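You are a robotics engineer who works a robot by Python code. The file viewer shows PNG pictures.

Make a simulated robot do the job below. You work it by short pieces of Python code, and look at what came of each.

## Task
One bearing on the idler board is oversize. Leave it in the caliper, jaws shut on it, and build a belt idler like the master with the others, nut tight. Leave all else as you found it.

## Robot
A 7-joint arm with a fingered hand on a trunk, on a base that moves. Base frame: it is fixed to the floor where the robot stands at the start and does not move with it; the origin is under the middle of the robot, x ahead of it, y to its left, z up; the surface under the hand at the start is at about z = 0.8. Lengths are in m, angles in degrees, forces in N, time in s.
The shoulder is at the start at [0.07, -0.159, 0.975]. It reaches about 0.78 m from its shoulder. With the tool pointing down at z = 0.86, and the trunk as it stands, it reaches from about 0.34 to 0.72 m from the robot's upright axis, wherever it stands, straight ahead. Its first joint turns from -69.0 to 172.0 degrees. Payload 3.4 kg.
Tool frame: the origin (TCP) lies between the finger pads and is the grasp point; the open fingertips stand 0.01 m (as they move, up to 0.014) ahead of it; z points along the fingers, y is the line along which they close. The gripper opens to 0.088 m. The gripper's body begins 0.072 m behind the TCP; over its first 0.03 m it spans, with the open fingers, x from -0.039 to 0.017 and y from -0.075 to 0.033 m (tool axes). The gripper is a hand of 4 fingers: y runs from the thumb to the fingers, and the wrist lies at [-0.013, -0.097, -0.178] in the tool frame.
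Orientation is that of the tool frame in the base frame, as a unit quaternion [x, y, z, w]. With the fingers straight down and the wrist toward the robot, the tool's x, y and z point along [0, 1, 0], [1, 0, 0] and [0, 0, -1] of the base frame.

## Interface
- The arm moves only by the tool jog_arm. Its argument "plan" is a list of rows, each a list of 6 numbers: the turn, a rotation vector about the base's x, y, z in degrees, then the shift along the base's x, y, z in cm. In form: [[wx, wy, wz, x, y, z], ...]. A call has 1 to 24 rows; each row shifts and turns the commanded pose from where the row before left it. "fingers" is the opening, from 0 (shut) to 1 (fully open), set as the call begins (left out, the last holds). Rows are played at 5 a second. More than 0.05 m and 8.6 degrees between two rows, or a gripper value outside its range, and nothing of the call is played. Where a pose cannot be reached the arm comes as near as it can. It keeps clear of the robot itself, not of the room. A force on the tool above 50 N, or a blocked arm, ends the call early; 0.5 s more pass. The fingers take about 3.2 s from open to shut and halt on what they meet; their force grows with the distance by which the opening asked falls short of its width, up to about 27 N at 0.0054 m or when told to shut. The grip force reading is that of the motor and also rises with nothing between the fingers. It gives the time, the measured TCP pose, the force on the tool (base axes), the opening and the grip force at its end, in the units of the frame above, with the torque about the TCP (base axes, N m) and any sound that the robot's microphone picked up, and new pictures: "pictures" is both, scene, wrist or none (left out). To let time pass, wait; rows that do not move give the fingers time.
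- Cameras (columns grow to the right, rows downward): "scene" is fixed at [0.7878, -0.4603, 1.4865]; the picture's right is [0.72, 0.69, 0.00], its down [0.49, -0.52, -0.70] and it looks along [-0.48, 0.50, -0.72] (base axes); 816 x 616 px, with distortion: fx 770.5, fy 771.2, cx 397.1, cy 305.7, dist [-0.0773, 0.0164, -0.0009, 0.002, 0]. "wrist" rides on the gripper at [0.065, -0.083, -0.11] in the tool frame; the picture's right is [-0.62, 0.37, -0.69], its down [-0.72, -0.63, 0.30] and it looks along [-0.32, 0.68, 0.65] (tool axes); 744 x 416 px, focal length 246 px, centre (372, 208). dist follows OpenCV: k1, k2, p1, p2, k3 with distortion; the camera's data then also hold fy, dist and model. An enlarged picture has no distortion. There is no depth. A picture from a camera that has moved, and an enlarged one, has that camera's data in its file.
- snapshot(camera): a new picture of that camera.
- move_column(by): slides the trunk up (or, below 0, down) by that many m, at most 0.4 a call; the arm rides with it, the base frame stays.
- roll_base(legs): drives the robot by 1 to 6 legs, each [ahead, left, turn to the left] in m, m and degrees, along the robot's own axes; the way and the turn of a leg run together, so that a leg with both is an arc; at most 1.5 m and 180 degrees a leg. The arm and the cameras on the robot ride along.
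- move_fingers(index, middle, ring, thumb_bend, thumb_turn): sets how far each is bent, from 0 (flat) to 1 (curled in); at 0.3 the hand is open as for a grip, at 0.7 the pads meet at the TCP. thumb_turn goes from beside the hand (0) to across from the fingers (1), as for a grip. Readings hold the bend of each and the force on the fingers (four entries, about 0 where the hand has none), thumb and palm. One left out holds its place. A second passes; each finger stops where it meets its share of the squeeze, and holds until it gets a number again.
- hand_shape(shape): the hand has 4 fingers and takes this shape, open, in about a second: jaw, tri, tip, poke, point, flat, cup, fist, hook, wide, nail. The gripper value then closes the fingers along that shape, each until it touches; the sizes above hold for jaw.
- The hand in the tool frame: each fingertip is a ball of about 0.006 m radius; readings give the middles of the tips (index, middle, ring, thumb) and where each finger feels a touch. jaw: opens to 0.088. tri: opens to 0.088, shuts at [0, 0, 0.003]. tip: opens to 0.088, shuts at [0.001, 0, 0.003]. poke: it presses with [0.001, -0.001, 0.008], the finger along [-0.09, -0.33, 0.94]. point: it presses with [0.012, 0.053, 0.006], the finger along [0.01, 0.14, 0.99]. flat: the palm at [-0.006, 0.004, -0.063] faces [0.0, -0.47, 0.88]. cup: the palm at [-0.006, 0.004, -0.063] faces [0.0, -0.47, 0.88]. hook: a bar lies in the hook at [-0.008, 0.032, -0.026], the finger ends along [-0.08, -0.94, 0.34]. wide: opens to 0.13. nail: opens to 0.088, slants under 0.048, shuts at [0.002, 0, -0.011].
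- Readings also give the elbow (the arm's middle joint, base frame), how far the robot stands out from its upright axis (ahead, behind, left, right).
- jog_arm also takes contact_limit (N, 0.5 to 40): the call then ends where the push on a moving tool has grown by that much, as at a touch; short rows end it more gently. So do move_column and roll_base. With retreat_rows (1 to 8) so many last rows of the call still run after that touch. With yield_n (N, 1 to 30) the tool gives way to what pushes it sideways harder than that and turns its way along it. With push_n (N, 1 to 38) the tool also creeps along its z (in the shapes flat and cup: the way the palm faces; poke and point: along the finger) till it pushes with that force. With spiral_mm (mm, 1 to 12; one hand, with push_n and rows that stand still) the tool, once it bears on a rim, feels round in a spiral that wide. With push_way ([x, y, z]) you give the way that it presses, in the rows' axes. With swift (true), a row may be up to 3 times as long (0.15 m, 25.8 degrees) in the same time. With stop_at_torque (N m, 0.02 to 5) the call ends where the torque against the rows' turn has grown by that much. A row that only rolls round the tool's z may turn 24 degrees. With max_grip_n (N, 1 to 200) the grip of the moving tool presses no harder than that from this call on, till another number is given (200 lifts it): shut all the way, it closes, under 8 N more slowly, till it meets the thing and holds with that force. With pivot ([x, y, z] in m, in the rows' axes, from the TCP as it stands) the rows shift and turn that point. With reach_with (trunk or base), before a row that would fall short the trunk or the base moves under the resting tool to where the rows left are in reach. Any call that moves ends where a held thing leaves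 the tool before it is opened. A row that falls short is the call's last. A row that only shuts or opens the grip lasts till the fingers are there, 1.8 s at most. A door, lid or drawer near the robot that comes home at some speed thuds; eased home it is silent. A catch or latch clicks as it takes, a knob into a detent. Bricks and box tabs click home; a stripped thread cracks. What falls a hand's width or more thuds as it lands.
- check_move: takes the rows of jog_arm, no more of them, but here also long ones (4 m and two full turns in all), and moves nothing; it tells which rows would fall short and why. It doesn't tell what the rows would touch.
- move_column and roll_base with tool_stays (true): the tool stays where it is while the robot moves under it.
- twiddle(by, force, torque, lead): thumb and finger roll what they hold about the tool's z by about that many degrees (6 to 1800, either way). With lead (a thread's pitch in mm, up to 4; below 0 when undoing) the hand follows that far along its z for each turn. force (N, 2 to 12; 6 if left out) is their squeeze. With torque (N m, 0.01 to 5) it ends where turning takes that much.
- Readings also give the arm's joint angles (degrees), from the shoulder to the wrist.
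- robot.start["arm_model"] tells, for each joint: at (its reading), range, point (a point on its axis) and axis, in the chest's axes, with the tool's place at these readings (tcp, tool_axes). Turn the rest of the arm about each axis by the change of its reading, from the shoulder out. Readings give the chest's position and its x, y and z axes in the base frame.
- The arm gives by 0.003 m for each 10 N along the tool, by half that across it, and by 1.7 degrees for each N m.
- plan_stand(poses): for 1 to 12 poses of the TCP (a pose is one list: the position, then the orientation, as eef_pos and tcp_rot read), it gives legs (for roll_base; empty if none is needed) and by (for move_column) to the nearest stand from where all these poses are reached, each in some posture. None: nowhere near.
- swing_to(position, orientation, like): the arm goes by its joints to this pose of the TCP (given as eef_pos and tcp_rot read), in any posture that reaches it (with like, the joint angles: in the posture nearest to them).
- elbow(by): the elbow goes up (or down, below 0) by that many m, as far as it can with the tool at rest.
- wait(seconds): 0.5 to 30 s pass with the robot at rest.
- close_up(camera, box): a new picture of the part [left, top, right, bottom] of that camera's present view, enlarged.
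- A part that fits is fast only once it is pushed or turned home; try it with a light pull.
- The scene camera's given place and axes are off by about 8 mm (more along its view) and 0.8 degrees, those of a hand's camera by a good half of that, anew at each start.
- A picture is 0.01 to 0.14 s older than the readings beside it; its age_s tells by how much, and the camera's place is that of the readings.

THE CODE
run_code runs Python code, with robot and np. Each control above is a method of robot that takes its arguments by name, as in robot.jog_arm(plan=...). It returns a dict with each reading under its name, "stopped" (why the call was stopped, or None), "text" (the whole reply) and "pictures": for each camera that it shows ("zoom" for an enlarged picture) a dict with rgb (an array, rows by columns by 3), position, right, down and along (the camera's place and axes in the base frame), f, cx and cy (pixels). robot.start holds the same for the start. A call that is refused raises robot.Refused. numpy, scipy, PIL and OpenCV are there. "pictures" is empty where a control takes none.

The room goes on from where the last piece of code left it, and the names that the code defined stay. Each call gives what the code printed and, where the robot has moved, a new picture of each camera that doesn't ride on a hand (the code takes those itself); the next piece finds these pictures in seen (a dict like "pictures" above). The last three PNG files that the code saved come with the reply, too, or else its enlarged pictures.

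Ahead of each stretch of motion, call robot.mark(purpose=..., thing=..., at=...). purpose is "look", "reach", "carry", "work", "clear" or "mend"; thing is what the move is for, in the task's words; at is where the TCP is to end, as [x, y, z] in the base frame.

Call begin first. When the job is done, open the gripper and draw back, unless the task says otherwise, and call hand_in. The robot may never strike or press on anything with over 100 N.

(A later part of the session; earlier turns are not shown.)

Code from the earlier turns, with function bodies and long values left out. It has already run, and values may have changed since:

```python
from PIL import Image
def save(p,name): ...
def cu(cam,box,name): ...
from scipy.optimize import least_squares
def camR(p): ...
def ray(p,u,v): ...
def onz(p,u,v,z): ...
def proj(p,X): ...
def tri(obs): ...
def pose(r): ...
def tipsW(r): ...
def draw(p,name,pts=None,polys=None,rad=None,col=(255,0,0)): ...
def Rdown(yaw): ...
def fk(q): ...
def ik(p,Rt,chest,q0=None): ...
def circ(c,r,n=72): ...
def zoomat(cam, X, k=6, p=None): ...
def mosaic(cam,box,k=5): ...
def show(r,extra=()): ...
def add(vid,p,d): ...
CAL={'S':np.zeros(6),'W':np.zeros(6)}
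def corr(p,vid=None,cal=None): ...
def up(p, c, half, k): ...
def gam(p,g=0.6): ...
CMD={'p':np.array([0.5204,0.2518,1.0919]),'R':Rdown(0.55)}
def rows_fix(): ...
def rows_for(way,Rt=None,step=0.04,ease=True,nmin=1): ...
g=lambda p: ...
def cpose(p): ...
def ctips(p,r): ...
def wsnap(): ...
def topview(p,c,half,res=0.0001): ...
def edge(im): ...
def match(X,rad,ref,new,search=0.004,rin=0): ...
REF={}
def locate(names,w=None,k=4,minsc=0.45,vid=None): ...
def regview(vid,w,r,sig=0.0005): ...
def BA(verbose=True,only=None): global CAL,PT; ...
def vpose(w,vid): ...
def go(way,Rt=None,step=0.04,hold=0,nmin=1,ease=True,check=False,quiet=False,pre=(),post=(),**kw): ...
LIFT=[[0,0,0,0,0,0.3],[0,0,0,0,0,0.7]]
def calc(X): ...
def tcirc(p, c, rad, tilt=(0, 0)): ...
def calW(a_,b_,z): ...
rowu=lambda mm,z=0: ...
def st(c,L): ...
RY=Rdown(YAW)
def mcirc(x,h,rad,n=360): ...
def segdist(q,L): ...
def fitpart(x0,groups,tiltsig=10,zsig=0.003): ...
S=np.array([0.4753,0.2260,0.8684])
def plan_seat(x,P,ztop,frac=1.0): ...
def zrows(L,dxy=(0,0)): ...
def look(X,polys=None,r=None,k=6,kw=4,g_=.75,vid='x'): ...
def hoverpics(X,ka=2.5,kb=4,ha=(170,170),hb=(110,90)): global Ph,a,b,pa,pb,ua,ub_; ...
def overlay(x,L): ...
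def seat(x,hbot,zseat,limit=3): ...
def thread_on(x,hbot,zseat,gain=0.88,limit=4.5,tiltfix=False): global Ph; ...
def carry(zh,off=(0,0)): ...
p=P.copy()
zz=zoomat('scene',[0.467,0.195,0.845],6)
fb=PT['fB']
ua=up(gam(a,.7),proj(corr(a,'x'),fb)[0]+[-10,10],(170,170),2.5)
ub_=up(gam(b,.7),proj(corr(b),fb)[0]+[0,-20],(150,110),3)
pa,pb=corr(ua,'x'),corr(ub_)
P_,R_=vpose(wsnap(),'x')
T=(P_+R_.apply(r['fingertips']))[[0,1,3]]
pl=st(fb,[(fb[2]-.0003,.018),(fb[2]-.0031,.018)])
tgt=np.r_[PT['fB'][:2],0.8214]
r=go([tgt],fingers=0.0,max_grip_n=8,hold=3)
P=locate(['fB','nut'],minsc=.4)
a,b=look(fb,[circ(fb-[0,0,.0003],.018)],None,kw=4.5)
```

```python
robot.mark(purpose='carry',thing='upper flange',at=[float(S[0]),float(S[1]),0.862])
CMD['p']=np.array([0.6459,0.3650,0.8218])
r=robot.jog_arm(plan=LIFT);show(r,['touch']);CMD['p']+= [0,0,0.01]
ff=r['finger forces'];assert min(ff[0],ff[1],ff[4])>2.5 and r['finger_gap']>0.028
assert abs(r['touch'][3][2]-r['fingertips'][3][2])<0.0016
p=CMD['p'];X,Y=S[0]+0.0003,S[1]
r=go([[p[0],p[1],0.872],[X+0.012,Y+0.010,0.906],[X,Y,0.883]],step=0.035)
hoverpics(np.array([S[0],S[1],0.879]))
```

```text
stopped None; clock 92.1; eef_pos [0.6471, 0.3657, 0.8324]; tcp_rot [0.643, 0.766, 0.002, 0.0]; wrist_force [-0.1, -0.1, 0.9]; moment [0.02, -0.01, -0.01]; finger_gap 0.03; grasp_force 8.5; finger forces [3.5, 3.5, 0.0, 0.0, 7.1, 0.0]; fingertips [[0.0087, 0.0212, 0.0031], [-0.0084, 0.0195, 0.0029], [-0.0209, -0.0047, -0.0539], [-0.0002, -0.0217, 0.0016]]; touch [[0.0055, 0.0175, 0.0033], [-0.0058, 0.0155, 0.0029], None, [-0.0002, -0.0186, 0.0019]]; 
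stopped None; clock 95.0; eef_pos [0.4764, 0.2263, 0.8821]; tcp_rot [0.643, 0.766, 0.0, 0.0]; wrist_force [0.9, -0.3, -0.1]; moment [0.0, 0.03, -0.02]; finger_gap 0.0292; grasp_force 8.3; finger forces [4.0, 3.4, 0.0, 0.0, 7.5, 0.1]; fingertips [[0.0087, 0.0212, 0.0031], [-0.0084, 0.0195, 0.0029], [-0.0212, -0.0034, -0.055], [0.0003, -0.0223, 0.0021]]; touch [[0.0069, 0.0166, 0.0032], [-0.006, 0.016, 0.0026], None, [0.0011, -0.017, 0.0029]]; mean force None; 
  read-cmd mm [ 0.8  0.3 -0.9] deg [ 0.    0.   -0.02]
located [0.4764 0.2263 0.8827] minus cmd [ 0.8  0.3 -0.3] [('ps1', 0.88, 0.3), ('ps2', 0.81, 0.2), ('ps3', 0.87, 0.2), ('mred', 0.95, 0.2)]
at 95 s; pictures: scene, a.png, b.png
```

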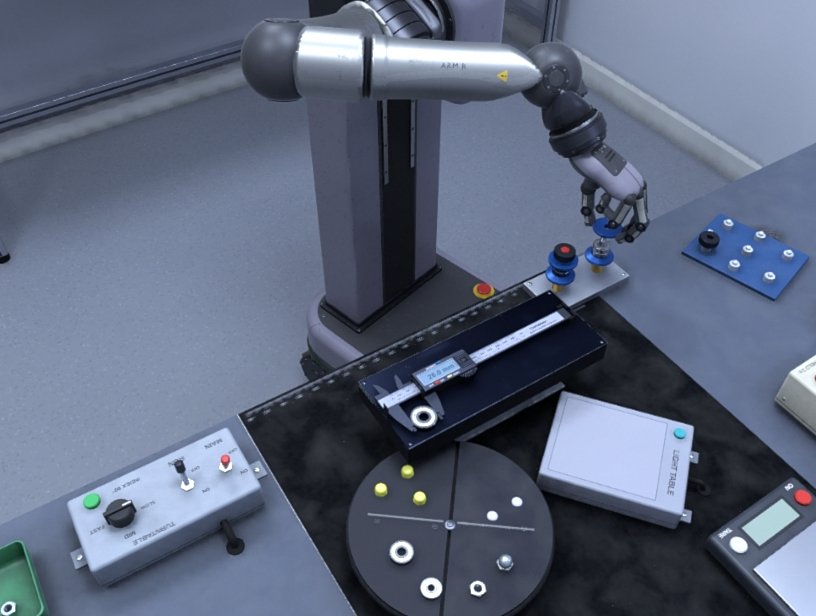

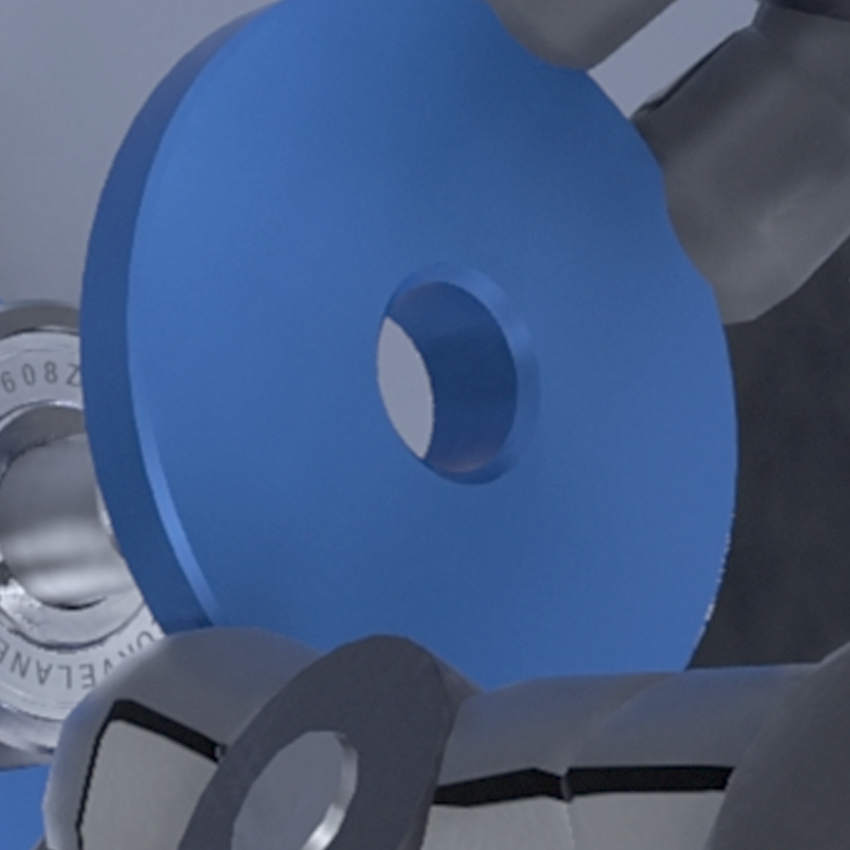

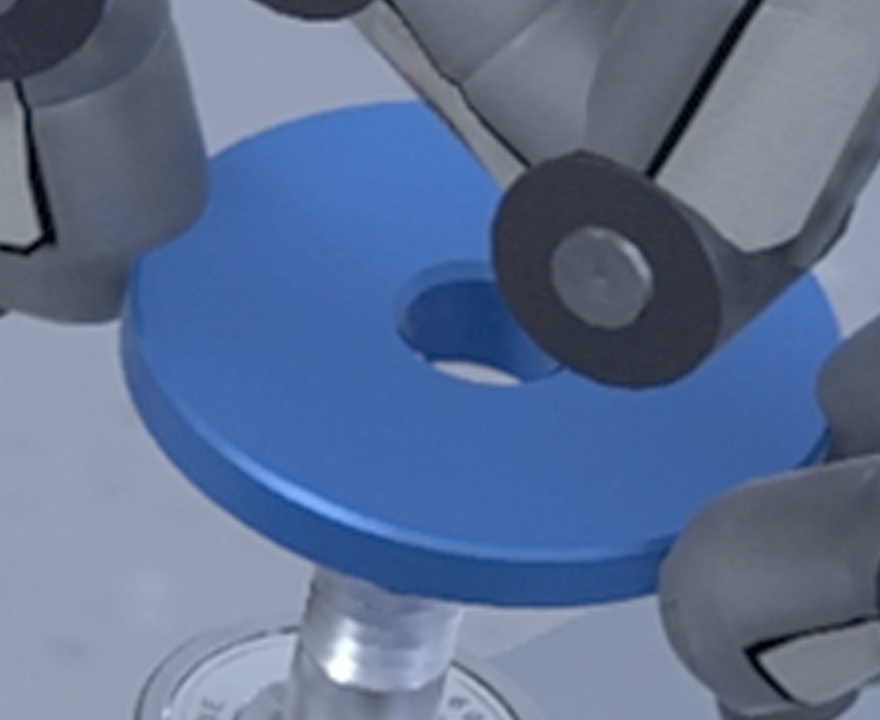

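```python
G=[(pa,.0003,.018,[(127,320),(160,145),(605,88),(725,335),(737,450),(712,610),(180,565)]),(pa,.0031,.018,[(80,340),(112,160),(180,60),(130,572)]),
(pa,0,.005,[(376,360),(442,263),(540,390),(475,484)]),
(pb,.0003,.018,[(400,100),(260,130),(830,315),(550,560),(340,520),(175,405)]),(pb,.0031,.018,[(120,335),(190,478),(355,576),(540,607),(650,597)]),
(pb,0,.005,[(390,312),(470,261),(500,386)])]
x=fitpart(np.array([S[0]+.001,S[1],0.881]),G)
print((x[:3]-S)*1000,(x[:3]-Ph)*1000)
overlay(x,[(.0003,.018),(.0031,.018),(0,.005)])
```

```text
part top [0.4765 0.2275 0.8813] tilt [0.2 0.6] rms mm 0.12 sd [0.04 0.04 0.04] [0.2 0.2]
[ 1.2382  1.4622 12.9052] [ 0.1668  1.158  -1.4383]
at 95 s; pictures: a.png, b.png
```

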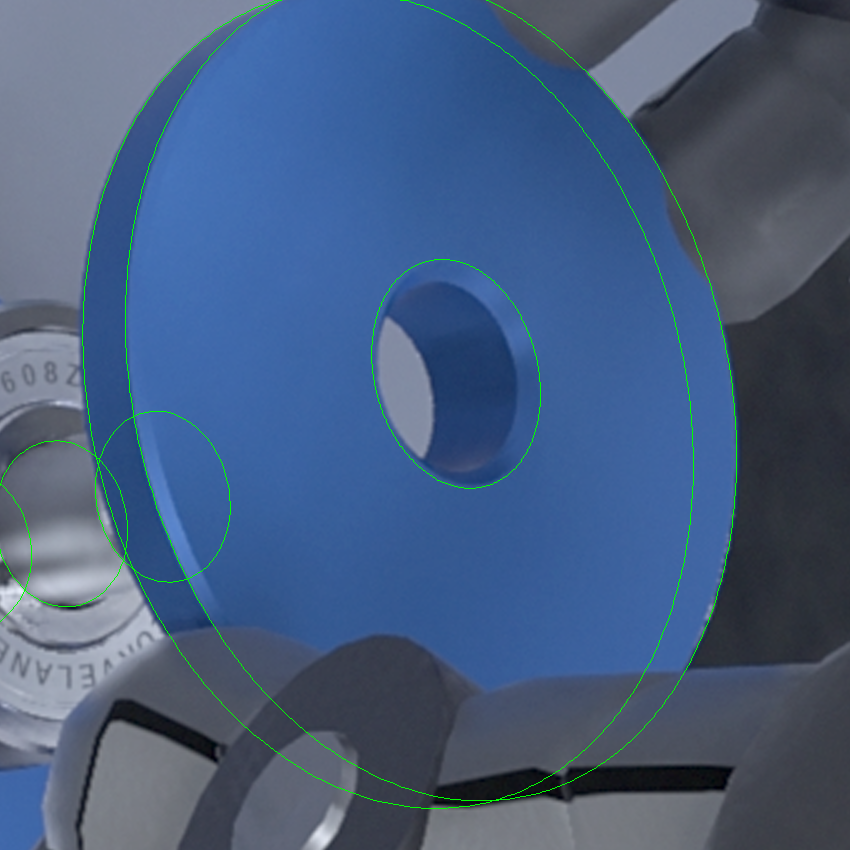

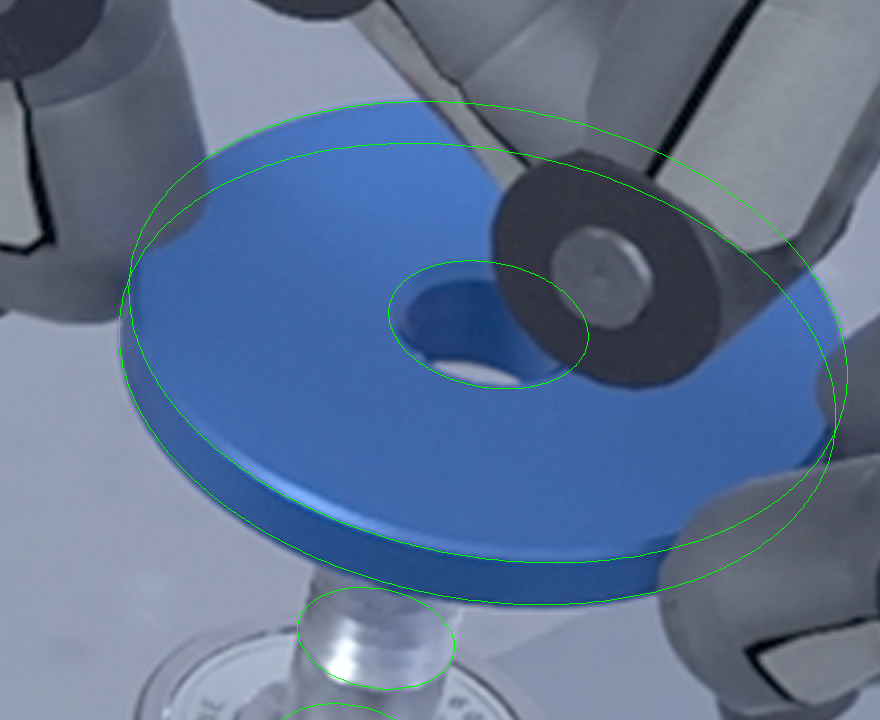

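```python
r=thread_on(x,.007,0.8535,gain=1.05,limit=4)
P=locate(['ps1','ps2','ps3','mred'])
a,b=look(P+[0,0,-0.005],None,None,kw=4)
```

```text
stopped None; clock 95.9; eef_pos [0.4739, 0.2244, 0.8772]; tcp_rot [0.643, 0.766, 0.0, 0.0]; wrist_force [-0.5, -0.4, -0.9]; moment [-0.02, 0.02, -0.02]; finger_gap 0.0293; grasp_force 7.7; finger forces [3.9, 3.6, 0.0, 0.1, 7.4, 0.0]; fingertips [[0.0087, 0.0212, 0.0031], [-0.0084, 0.0195, 0.0029], [-0.0212, -0.0034, -0.055], [0.0003, -0.0223, 0.0021]]; 
located [0.4749 0.2254 0.8777] minus cmd [-0.2  0.6 -0.3] [('ps1', 0.9, 0.4), ('ps2', 0.8, 0.2), ('ps3', 0.87, 0.4), ('mred', 0.97, 0.2)]
stopped None; clock 98.1; eef_pos [0.475, 0.2248, 0.8612]; tcp_rot [0.643, 0.766, 0.0, 0.0]; wrist_force [-0.3, 0.5, -0.1]; moment [0.01, 0.03, -0.03]; finger_gap 0.0305; grasp_force 8.0; finger forces [3.7, 3.5, 0.0, 0.0, 7.6, 0.0]; fingertips [[0.007, 0.0212, 0.0033], [-0.0084, 0.0195, 0.0029], [-0.0212, -0.0034, -0.055], [0.0009, -0.0225, 0.0022]]; touch [[0.0056, 0.0173, 0.0025], [-0.006, 0.0163, 0.0026], None, [0.0011, -0.0176, 0.0025]]; 
located [0.4758 0.2249 0.8619] minus cmd [ 0.7  0.1 -0.1] [('ps1', 0.85, 0.1), ('ps2', 0.8, 0.3), ('ps3', 0.81, 0.2), ('mred', 0.94, 0.1)]
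at 98 s; pictures: scene, a.png, b.png
```

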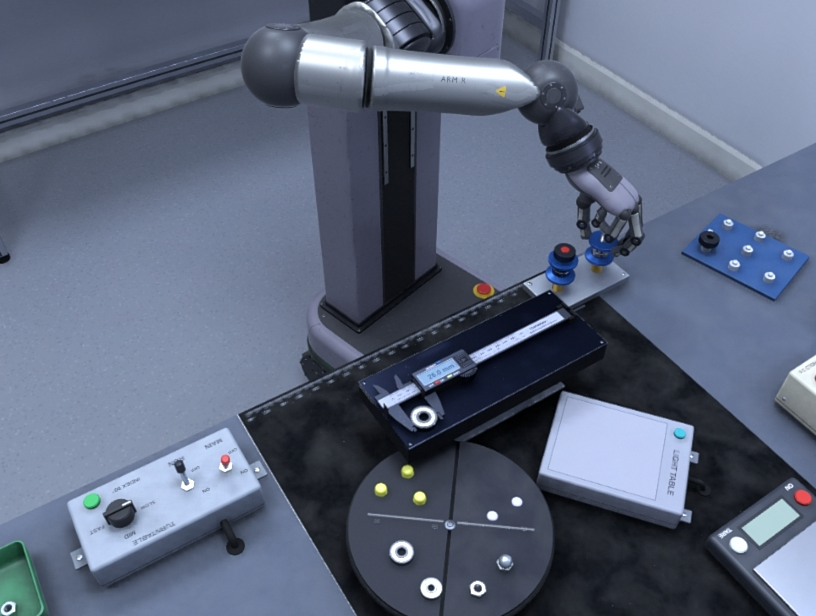

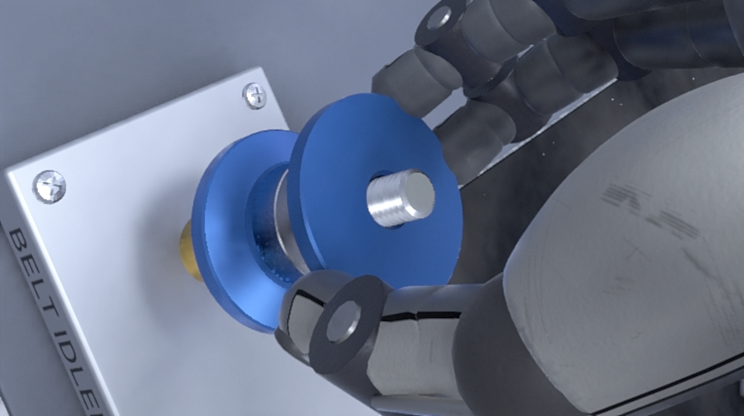

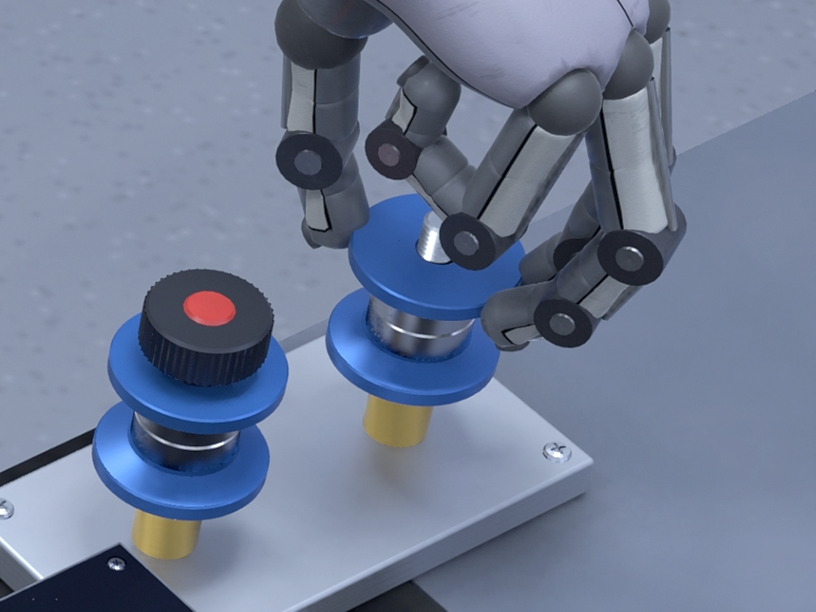

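```python
print(r['text'])
print(robot.check_move(plan=[[0,0,0,0,0,2.0]]+[[0,0,10,0,0,0]]*10)['text'])
print(robot.check_move(plan=[[0,0,0,0,0,2.0]]+[[0,0,-10,0,0,0]]*13)['text'])
q=np.array(r['joint angles']);ch=np.array(r['chest position'])
for ys in (range(10,101,15),range(10,-101,-15)):
    qq=q.copy()
    for y in ys:
        qq,e=ik(np.array([S[0],S[1],0.88]),Rdown(y),ch,qq);print(y,qq.round(),round(e,2),(fk(qq)[2][3]+ch).round(2))
a=zoomat('wrist',S,6,corr(wsnap()));u_=up(a,proj(corr(a,'x'),S-[0,0,.004])[0],(70,60),6)
draw(corr(u_,'x'),'a.png',None,[circ(S-[0,0,.001+.00125*i],.004)[30:42] for i in range(6)])
```

```text
clock: 98.1
eef_pos: [0.475, 0.2248, 0.8612]
tcp_rot: [0.643, 0.766, 0.0, 0.0]
wrist_force: [-0.3, 0.5, -0.1]
moment: [0.01, 0.03, -0.03]
finger_gap: 0.0305
grasp_force: 8.0
shape: tri
bend: [0.56, 0.57, 1.0, 0.55, 1.0]
finger forces: [3.7, 3.5, 0.0, 0.0, 7.6, 0.0]
fingertips: [[0.007, 0.0212, 0.0033], [-0.0084, 0.0195, 0.0029], [-0.0212, -0.0034, -0.055], [0.0009, -0.0225, 0.0022]]
touch: [[0.0056, 0.0173, 0.0025], [-0.006, 0.0163, 0.0026], -, [0.0011, -0.0176, 0.0025]]
joint angles: [147.1, 68.1, 38.9, 122.2, -97.2, -54.7, 43.9]
elbow: [0.1577, 0.0121, 1.0633]
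joints allow a turn about the tool's z of: [220.0, -190.0]
trunk travel left (down, up): [-0.598, 0.242]
robot x, y, heading: [-0.0039, 0.4221, 0.6]
stands out: [0.529, 0.225, 0.248, 0.488]
chest position: [-0.002, 0.4199, 0.9738]
chest axes: [[1.0, 0.0088, -0.0004], [-0.0088, 1.0, 0.0015], [0.0004, -0.0015, 1.0]]
every row is in reach
fingertips at the last pose, as now bent (base frame): [[0.462, 0.242, 0.879], [0.476, 0.246, 0.879], [0.496, 0.229, 0.937], [0.482, 0.204, 0.88]]
every row is in reach
fingertips at the last pose, as now bent (base frame): [[0.471, 0.203, 0.879], [0.459, 0.211, 0.879], [0.459, 0.238, 0.937], [0.487, 0.243, 0.88]]
10 [148.  67.  41. 121. -94. -56.  43.] 0.0 [0.15 0.01 1.07]
25 [145.  69.  43. 117. -83. -53.  19.] 0.0 [0.15 0.01 1.06]
40 [140.  70.  47. 112. -70. -53.  -5.] 0.0 [0.16 0.01 1.05]
55 [135.  69.  52. 106. -58. -57. -28.] 0.0 [0.17 0.01 1.05]
70 [129.  66.  56.  99. -48. -64. -48.] 0.0 [0.18 0.02 1.05]
85 [124.  62.  60.  91. -41. -72. -65.] 0.0 [0.2  0.03 1.05]
100 [120.  57.  62.  84. -38. -82. -79.] 0.0 [0.23 0.04 1.05]
10 [148.  67.  41. 121. -94. -56.  43.] 0.0 [0.15 0.01 1.07]
-5 [ 148.   62.   40.  123. -100.  -62.   64.] 0.0 [0.16 0.02 1.09]
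-20 [ 148.   56.   41.  123. -102.  -69.   82.] 0.0 [0.18 0.04 1.11]
-35 [146.  49.  41. 121. -99. -75.  98.] 0.0 [0.19 0.06 1.13]
-50 [144.  43.  42. 117. -94. -82. 111.] 0.0 [0.21 0.09 1.14]
-65 [142.  37.  42. 112. -88. -88. 122.] 0.0 [0.23 0.11 1.15]
-80 [140.  33.  43. 106. -81. -93. 133.] 0.0 [0.24 0.13 1.15]
-95 [137.  29.  42.  99. -74. -98. 142.] 0.0 [0.26 0.14 1.15]
at 98 s; pictures: scene, a.png
```

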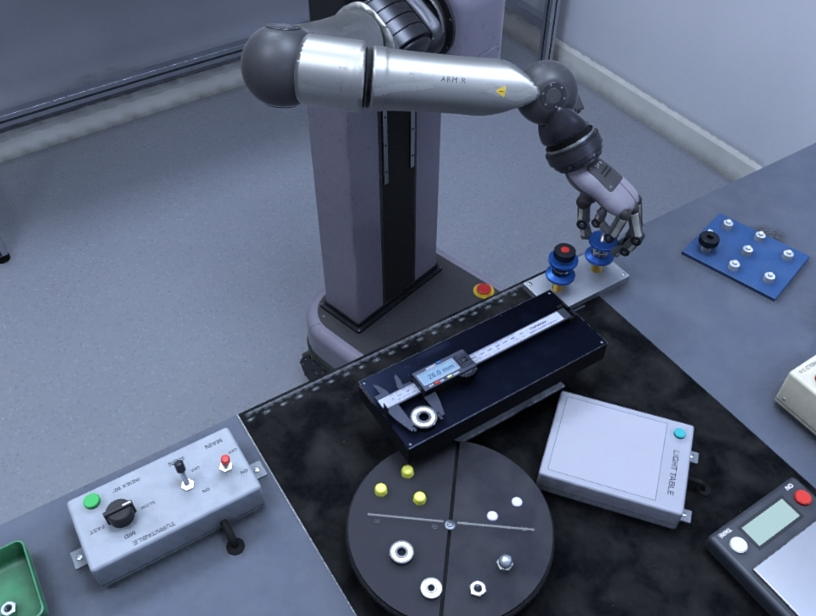

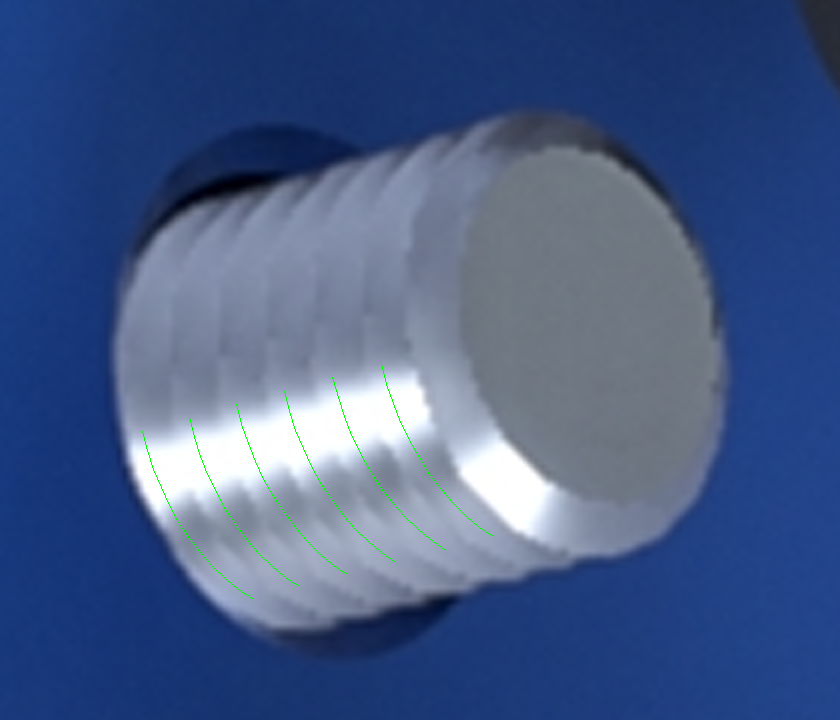

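```python
p=np.array([0.4755,0.2249,0.8618]);CMD['p']=p.copy()
robot.mark(purpose='clear',thing='upper flange',at=[float(p[0]),float(p[1]),0.89])
r=go([p],fingers=0.44,quiet=True); print(r['finger_gap'],r['finger forces'],r['clock'])
assert r['finger_gap']>0.035 and max(r['finger forces'])<0.6
tgt=np.r_[PT['nut'][:2],0.8254]
robot.mark(purpose='reach',thing='nut',at=[float(x) for x in tgt])
r=go([[p[0],p[1],0.908],[tgt[0]-0.008,tgt[1]-0.012,0.88],[tgt[0]-0.0005,tgt[1]-0.0005,0.840]],RY,pre=[[0,0,0,0,0,0.8],[0,0,0,0,0,1.4]],step=0.035)
P=locate(['nut'])
zz=zoomat('scene',[0.467,0.195,0.845],6);draw(corr(gam(zz,.8)),'c.png',None,[circ([S[0],S[1],0.8599],.018),circ([PT['mred'][0],PT['mred'][1],0.8599],.018)])
a,b=look(PT['nut'],[circ(PT['nut']-[0,0,.0005],.013)],r,kw=3.5,g_=.6)
```

```text
0.0374 [0.0, 0.1, 0.0, 0.0, 0.1, 0.0] 99.5
stopped None; clock 101.8; eef_pos [0.5573, 0.3628, 0.8398]; tcp_rot [0.643, 0.766, -0.001, -0.001]; wrist_force [0.1, -0.4, -0.2]; moment [0.03, 0.02, -0.02]; finger_gap 0.0377; grasp_force 0.1; finger forces [0.0, 0.1, 0.0, 0.0, 0.1, 0.0]; fingertips [[0.0082, 0.0248, 0.0042], [-0.0089, 0.0253, 0.0041], [-0.021, -0.0068, -0.0469], [-0.0004, -0.0258, 0.0013]]; touch None; mean force None; 
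  read-cmd mm [-1.  -0.8 -0.2] deg [-0.01  0.16 -0.02]
located [0.5584 0.3645 0.8401] minus cmd [0.1 0.9 0.1] [('nut', 0.76, 0.1)]
tips [[0.5814 0.3769 0.8358]
 [0.5848 0.3601 0.836 ]
 [0.5331 0.3597 0.8389]]
at 102 s; pictures: scene, c.png, a.png, b.png
```

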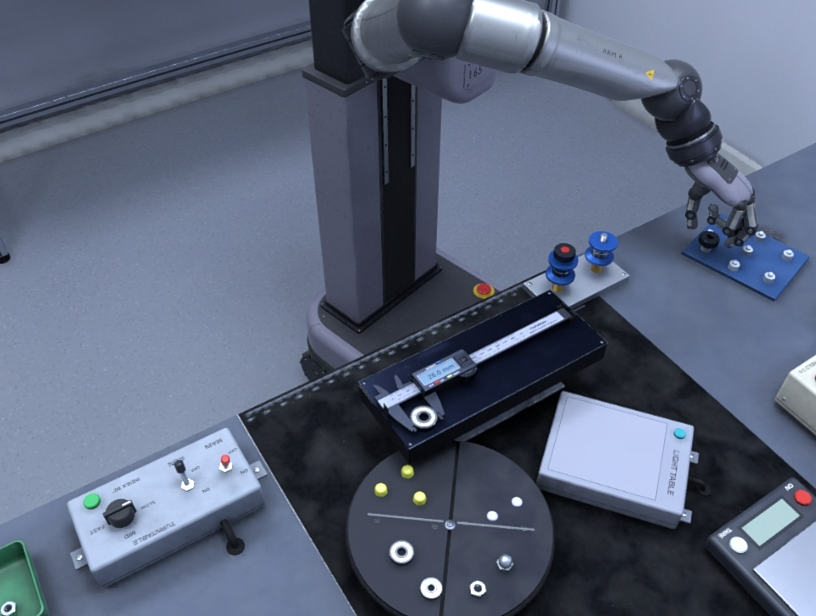

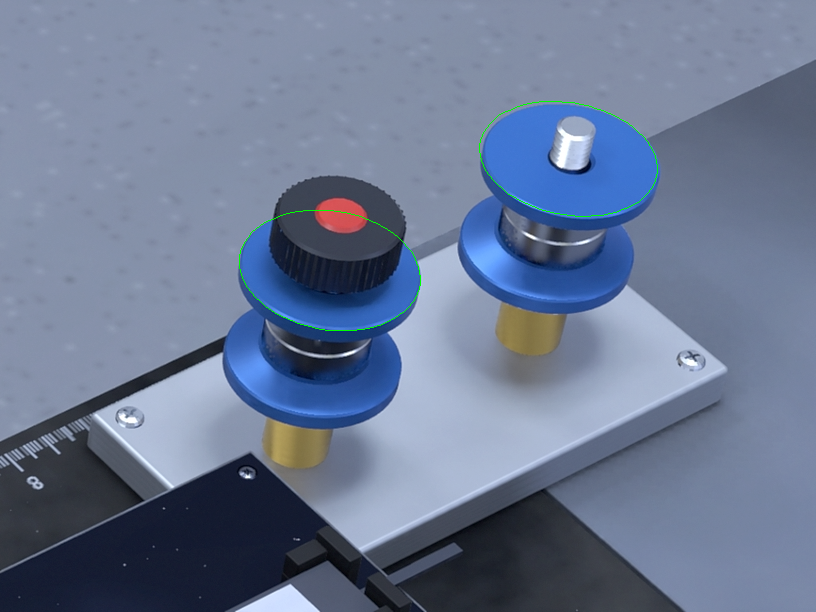

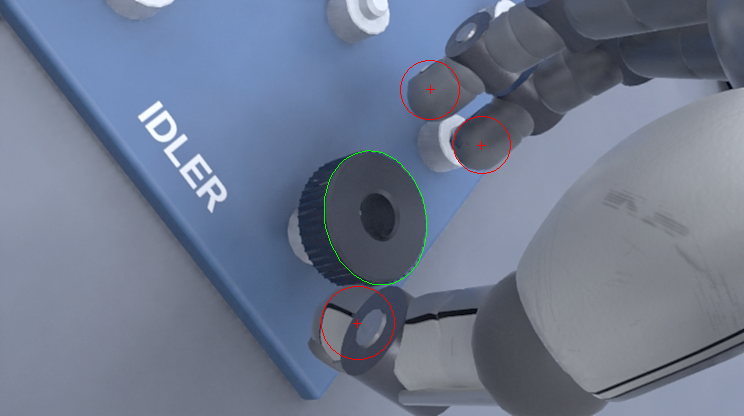

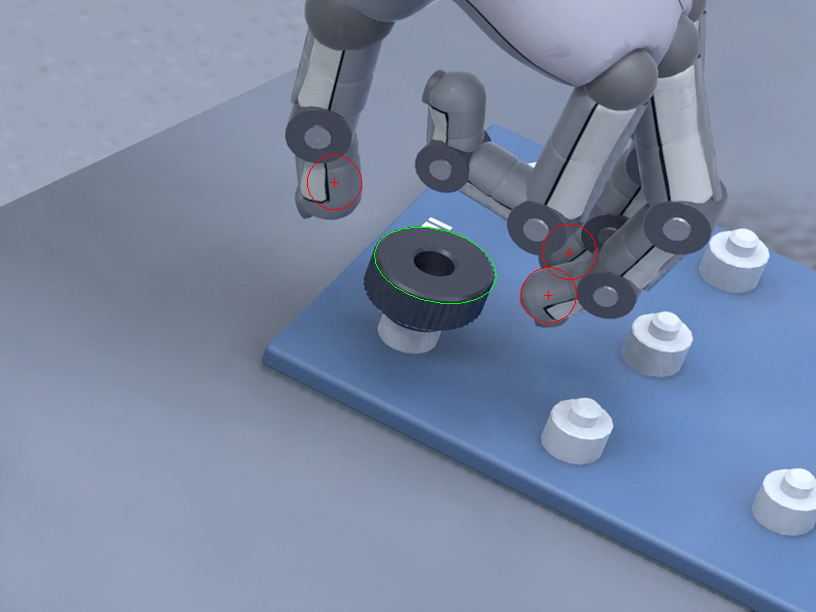

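```python
CMD['p']=CMD['p']+0.2*(P-CMD['p'])
r=go([tgt],step=0.006,fingers=0.35)
P=locate(['nut'])
assert np.abs(P-tgt).max()<0.002
CMD['p']=CMD['p']+0.7*(P-CMD['p'])
r=go([tgt],fingers=0.0,max_grip_n=8,hold=3)
P=locate(['nut'])
a,b=look(PT['nut'],[circ(PT['nut']-[0,0,.0005],.013)],None,kw=4.5,g_=.6)
```

```text
stopped None; clock 103.0; eef_pos [0.5601, 0.3642, 0.8252]; tcp_rot [0.643, 0.766, 0.0, 0.0]; wrist_force [-0.4, -0.7, 0.0]; moment [0.01, -0.01, -0.02]; finger_gap 0.0317; grasp_force 0.0; finger forces [0.0, 0.1, 0.1, 0.0, 0.0, 0.1]; fingertips [[0.0069, 0.0209, 0.0028], [-0.008, 0.0215, 0.0026], [-0.021, -0.0068, -0.0469], [0.0004, -0.0218, 0.0018]]; touch None; mean force None; 
  read-cmd mm [ 1.3  0.1 -0.2] deg [ 0.    0.   -0.02]
located [0.5602 0.3642 0.8252] minus cmd [ 1.5  0.1 -0.2] [('nut', 0.74, 0.1)]
stopped None; clock 104.4; eef_pos [0.5579, 0.3637, 0.8252]; tcp_rot [0.643, 0.766, 0.0, 0.0]; wrist_force [0.1, 0.0, 0.4]; moment [-0.02, -0.02, 0.0]; finger_gap 0.0199; grasp_force 7.6; finger forces [3.7, 4.0, 0.0, 0.0, 7.3, 0.0]; fingertips [[0.0064, 0.0157, 0.004], [-0.0064, 0.0158, 0.0025], [-0.022, -0.0062, -0.051], [0.0004, -0.016, 0.0021]]; touch [[0.0066, 0.0131, 0.003], [-0.006, 0.0123, 0.0033], None, [-0.0003, -0.0122, 0.0019]]; mean force [-0.01, 0.07, -0.01]; 
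  read-cmd mm [-0.9 -0.4 -0.2] deg [ 0.    0.   -0.02]
located [0.5576 0.3634 0.8255] minus cmd [-1.1 -0.7  0.1] [('nut', 0.63, 0.1)]
at 104 s; pictures: scene, a.png, b.png
```

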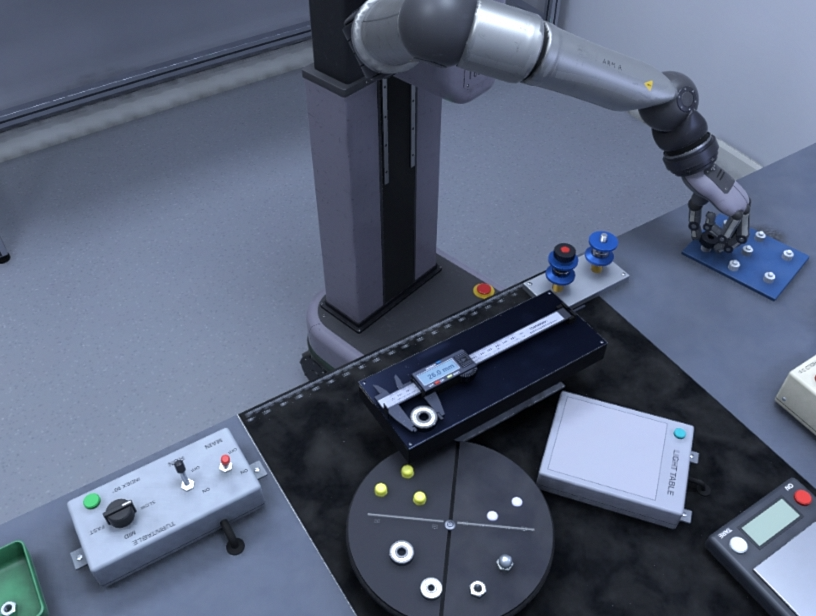

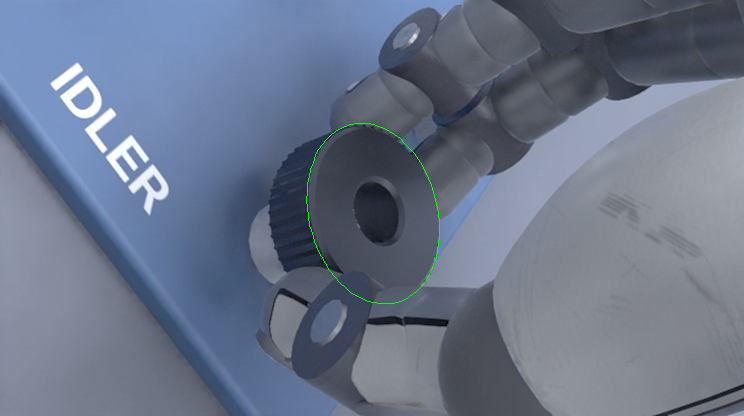

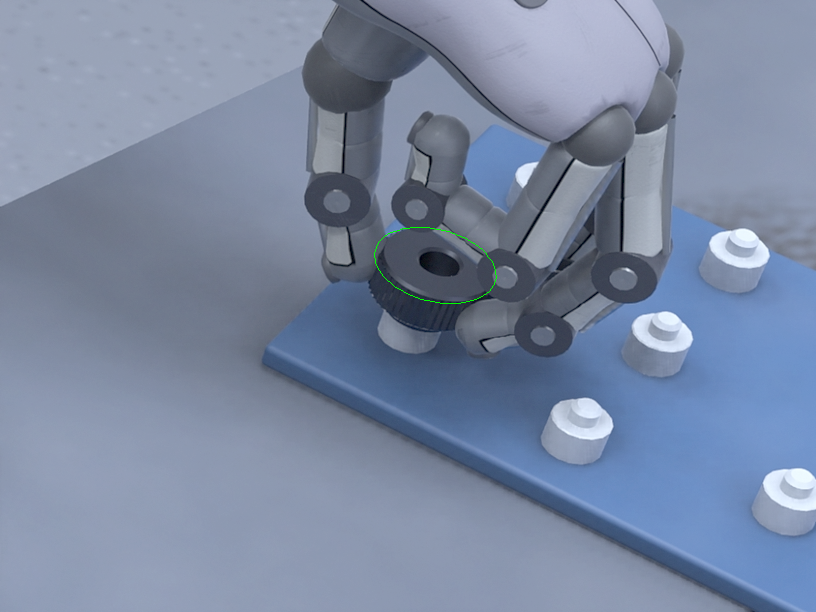

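```python
CMD['p']=np.array([0.5583,0.3640,0.8253]);p=CMD['p']
robot.mark(purpose='carry',thing='nut',at=[float(S[0]),float(S[1]),0.880])
r=go([[p[0],p[1],0.885],[S[0]+0.008,S[1]+0.012,0.912],[S[0],S[1],0.887]],Rdown(70),pre=LIFT,step=0.03)
print(r['joint angles'])
hoverpics(np.array([S[0],S[1],0.882]),ka=2.6,kb=4,ha=(170,160),hb=(100,100))
save(gam(ua,.7),'a.png');save(gam(ub_,.7),'b.png');save(wsnap(),'w.png')
```

```text
stopped None; clock 107.3; eef_pos [0.4757, 0.2245, 0.8868]; tcp_rot [0.174, 0.985, 0.001, -0.003]; wrist_force [-0.1, 0.7, -0.3]; moment [0.01, 0.02, -0.03]; finger_gap 0.0184; grasp_force 8.0; finger forces [4.0, 3.7, 0.1, 0.1, 7.2, 0.0]; fingertips [[0.0071, 0.0163, 0.0031], [-0.0064, 0.0158, 0.0025], [-0.0201, -0.0039, -0.0549], [0.0009, -0.0168, 0.0026]]; touch [[0.0061, 0.0123, 0.0029], [-0.0058, 0.0108, 0.0037], None, [0.0011, -0.0134, 0.0031]]; mean force None; 
  read-cmd mm [ 0.4 -1.5 -0.2] deg [ 0.17  0.32 -0.04]
[125.6, 67.7, 62.2, 98.7, -50.7, -66.4, -45.9]
skip ps1 0.35
skip ps2 0.4
skip ps3 0.42
located [0.4747 0.2259 0.8872] minus cmd [-0.6 -0.1  0.2] [('mred', 0.88, 0.0)]
at 107 s; pictures: scene, a.png, b.png, w.png
```

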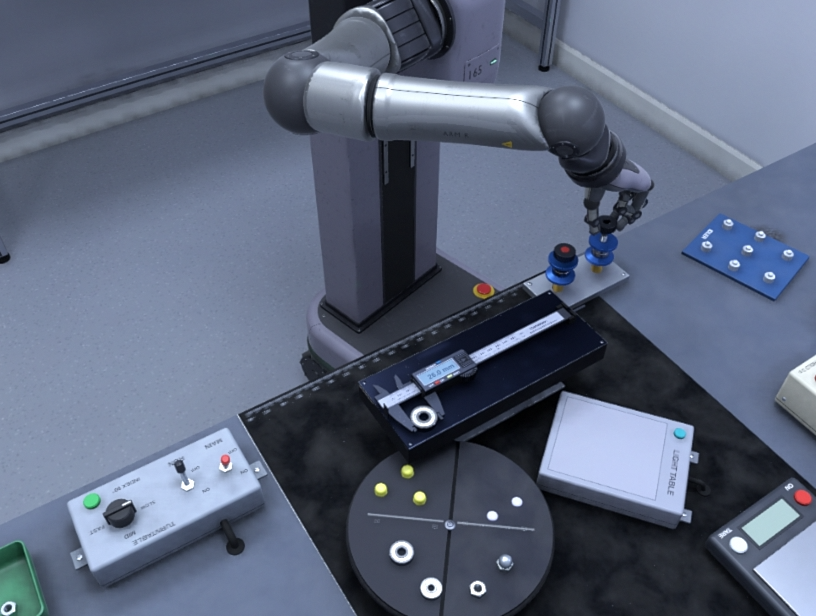

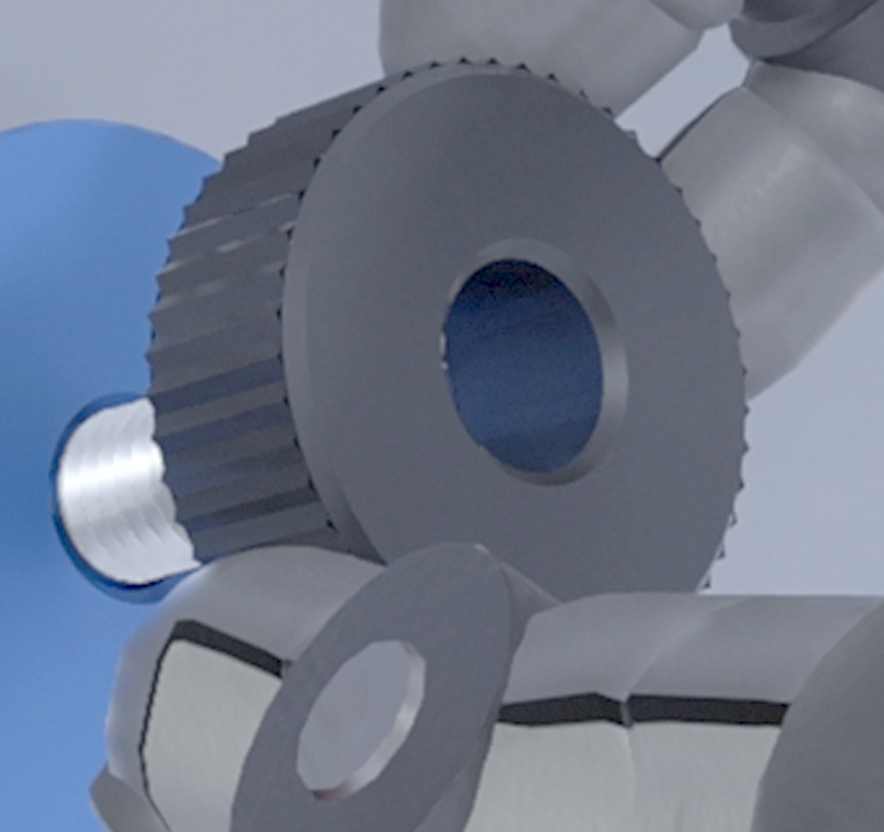

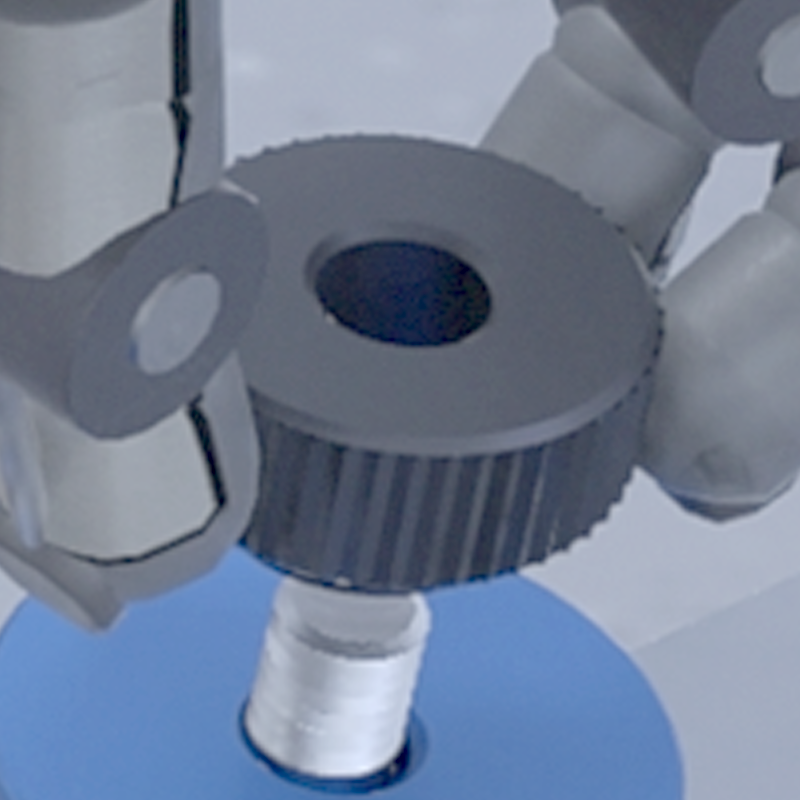

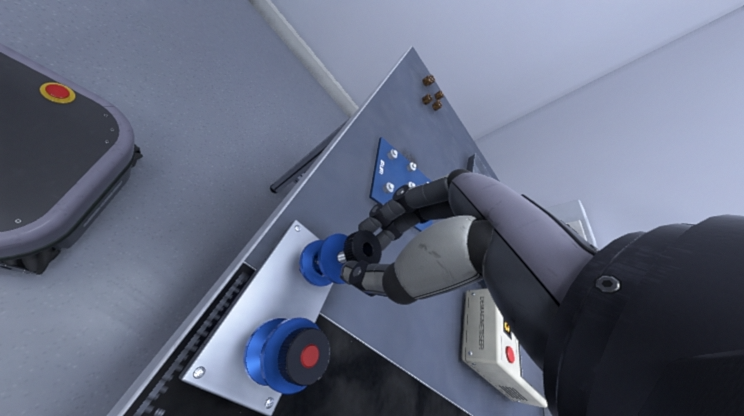

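```python
w12=wsnap();r12=r
WS12=mosaic('wrist',[185,215,360,414],5.8)
PT['ps4']=PT['ps1']+PT['ps2']-PT['ps3']
names=['ps1','ps3','ps4','mred']
draw(corr(WS12,'x'),'a.png',[PT[n] for n in names],[circ(S-[0,0,.008],.004)])
for n in names: print(n,proj(corr(WS12,'x'),PT[n])[0].round(1))
tiles=[]
for n in names[:3]:
    c=proj(corr(WS12,'x'),PT[n])[0];u_=up(WS12,c,(35,35),4);print(n,int(c[0]-35),int(c[1]-35));tiles.append(u_['rgb'])
Image.fromarray(np.hstack(tiles)).save('b.png')
```

```text
ps1 [ 87.1 920.5]
ps3 [659.6  82.2]
ps4 [ 494.4 1098.1]
mred [729.7 824.6]
ps1 52 885
ps3 624 47
ps4 459 1063
at 107 s; pictures: a.png, b.png
```

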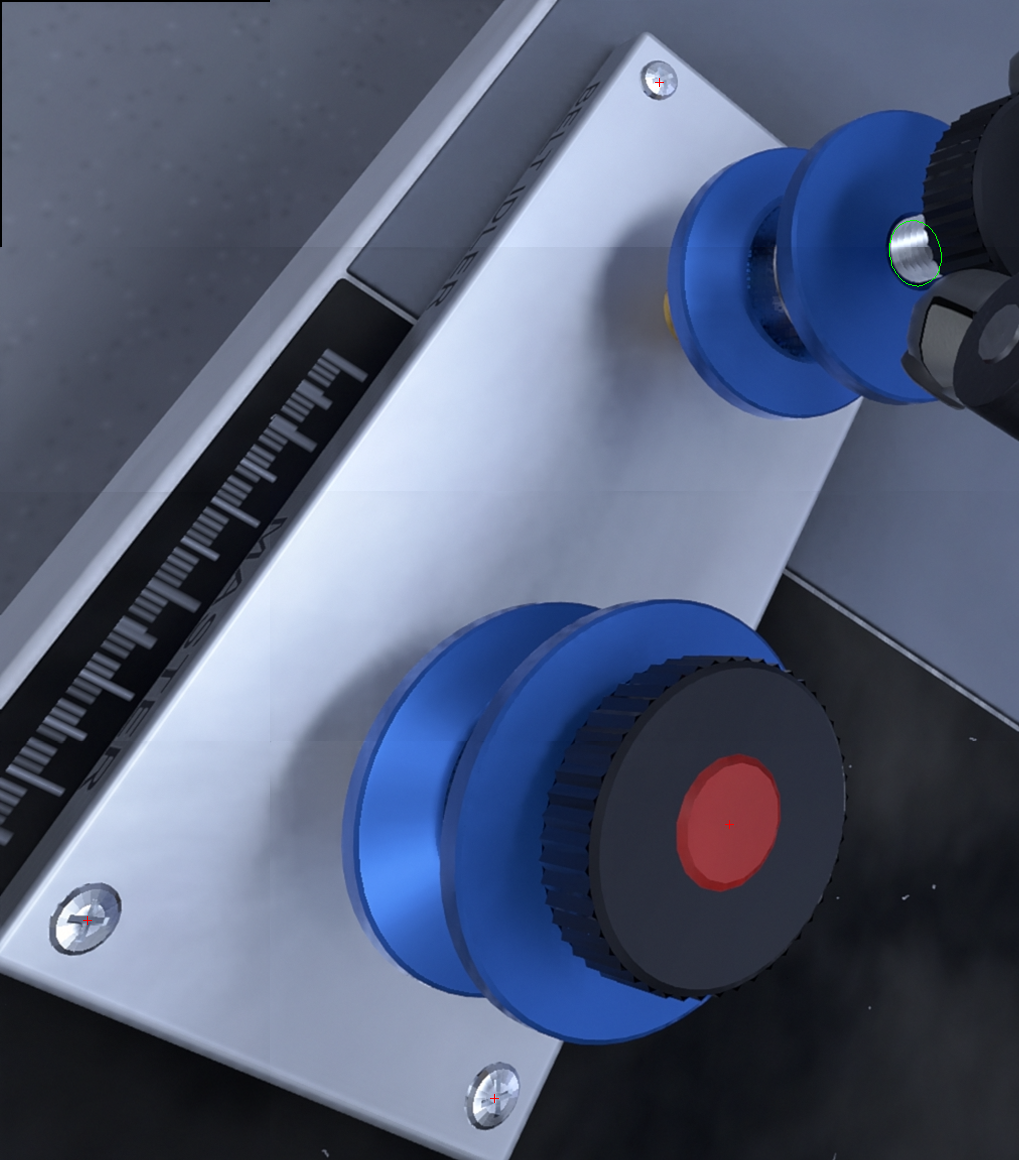

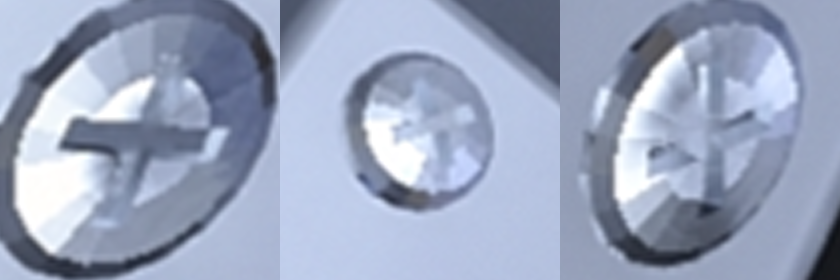

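```python
ob={'ps1':(88,919),'ps3':(661,79),'ps4':(495.5,1096),'mred':(731.5,823)}
def f_(x_):
    cal=dict(CAL);cal['x']=x_;p_=corr(WS12,'x',cal)
    return np.r_[np.ravel([proj(p_,PT[n])[0]-uv for n,uv in ob.items()])/0.8,x_[:3]/0.001,x_[3:]/0.0015]
s_=least_squares(f_,np.zeros(6),x_scale=.001);print(s_.fun.round(1));CAL['x']=s_.x.copy();CAL[12]=s_.x.copy()
Ph,Rh=vpose(w12,12);print(Ph)
REF10=dict(REF)
for k,rad in dict(ps1=.0035,ps4=.0035,ps3=.0035,mred=.007).items(): REF[k]=(WS12,12,rad,0)
pa=corr(ua,12)
G=[(pa,.0008,.013,[(282,320),(305,195),(360,112),(470,64),(655,160),(722,290),(745,430),(727,540),(335,525)]),
(pa,.0092,.013,[(152,370),(165,265),(215,172),(168,480)]),
(pa,0,.0048,[(441,335),(520,238),(628,385),(550,485)]),
(pb,.0008,.013,[(380,135),(270,150),(490,152),(610,220),(661,315),(570,432),(430,456),(300,428)]),(pb,.0092,.013,[(400,590),(520,568),(610,510),(270,560)]),
(pb,0,.0048,[(305,275),(395,222),(410,348)])]
x=fitpart(np.array([S[0],S[1],0.889]),G)
print((x[:3]-S)*1000,(x[:3]-Ph)*1000,'bottom',(mcirc(x,.014,0,1)[0]-S)*1000)
pl=[mcirc(x,h,r_) for h,r_ in [(.0008,.013),(.0092,.013),(0,.0048)]]+[circ(S-[0,0,.008],.004),circ(S-[0,0,.0008],.004)]
draw(gam(pa,.7),'a.png',None,pl);draw(gam(pb,.7),'b.png',None,pl)
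```

```text
[-0.3 -0.5 -0.2  0.6  0.3  0.4  0.2 -0.2  0.2  0.1 -0.4 -0.7  0.  -0.4]
[0.4749 0.2258 0.8867]
part top [0.4739 0.2259 0.8892] tilt [-0.7  0.1] rms mm 0.207 sd [0.04 0.07 0.06] [0.3 0.3]
[-1.3522 -0.1343 20.8142] [-0.9567  0.1017  2.5332] bottom [-1.382  -0.3063  6.8152]
at 107 s; pictures: a.png, b.png
```

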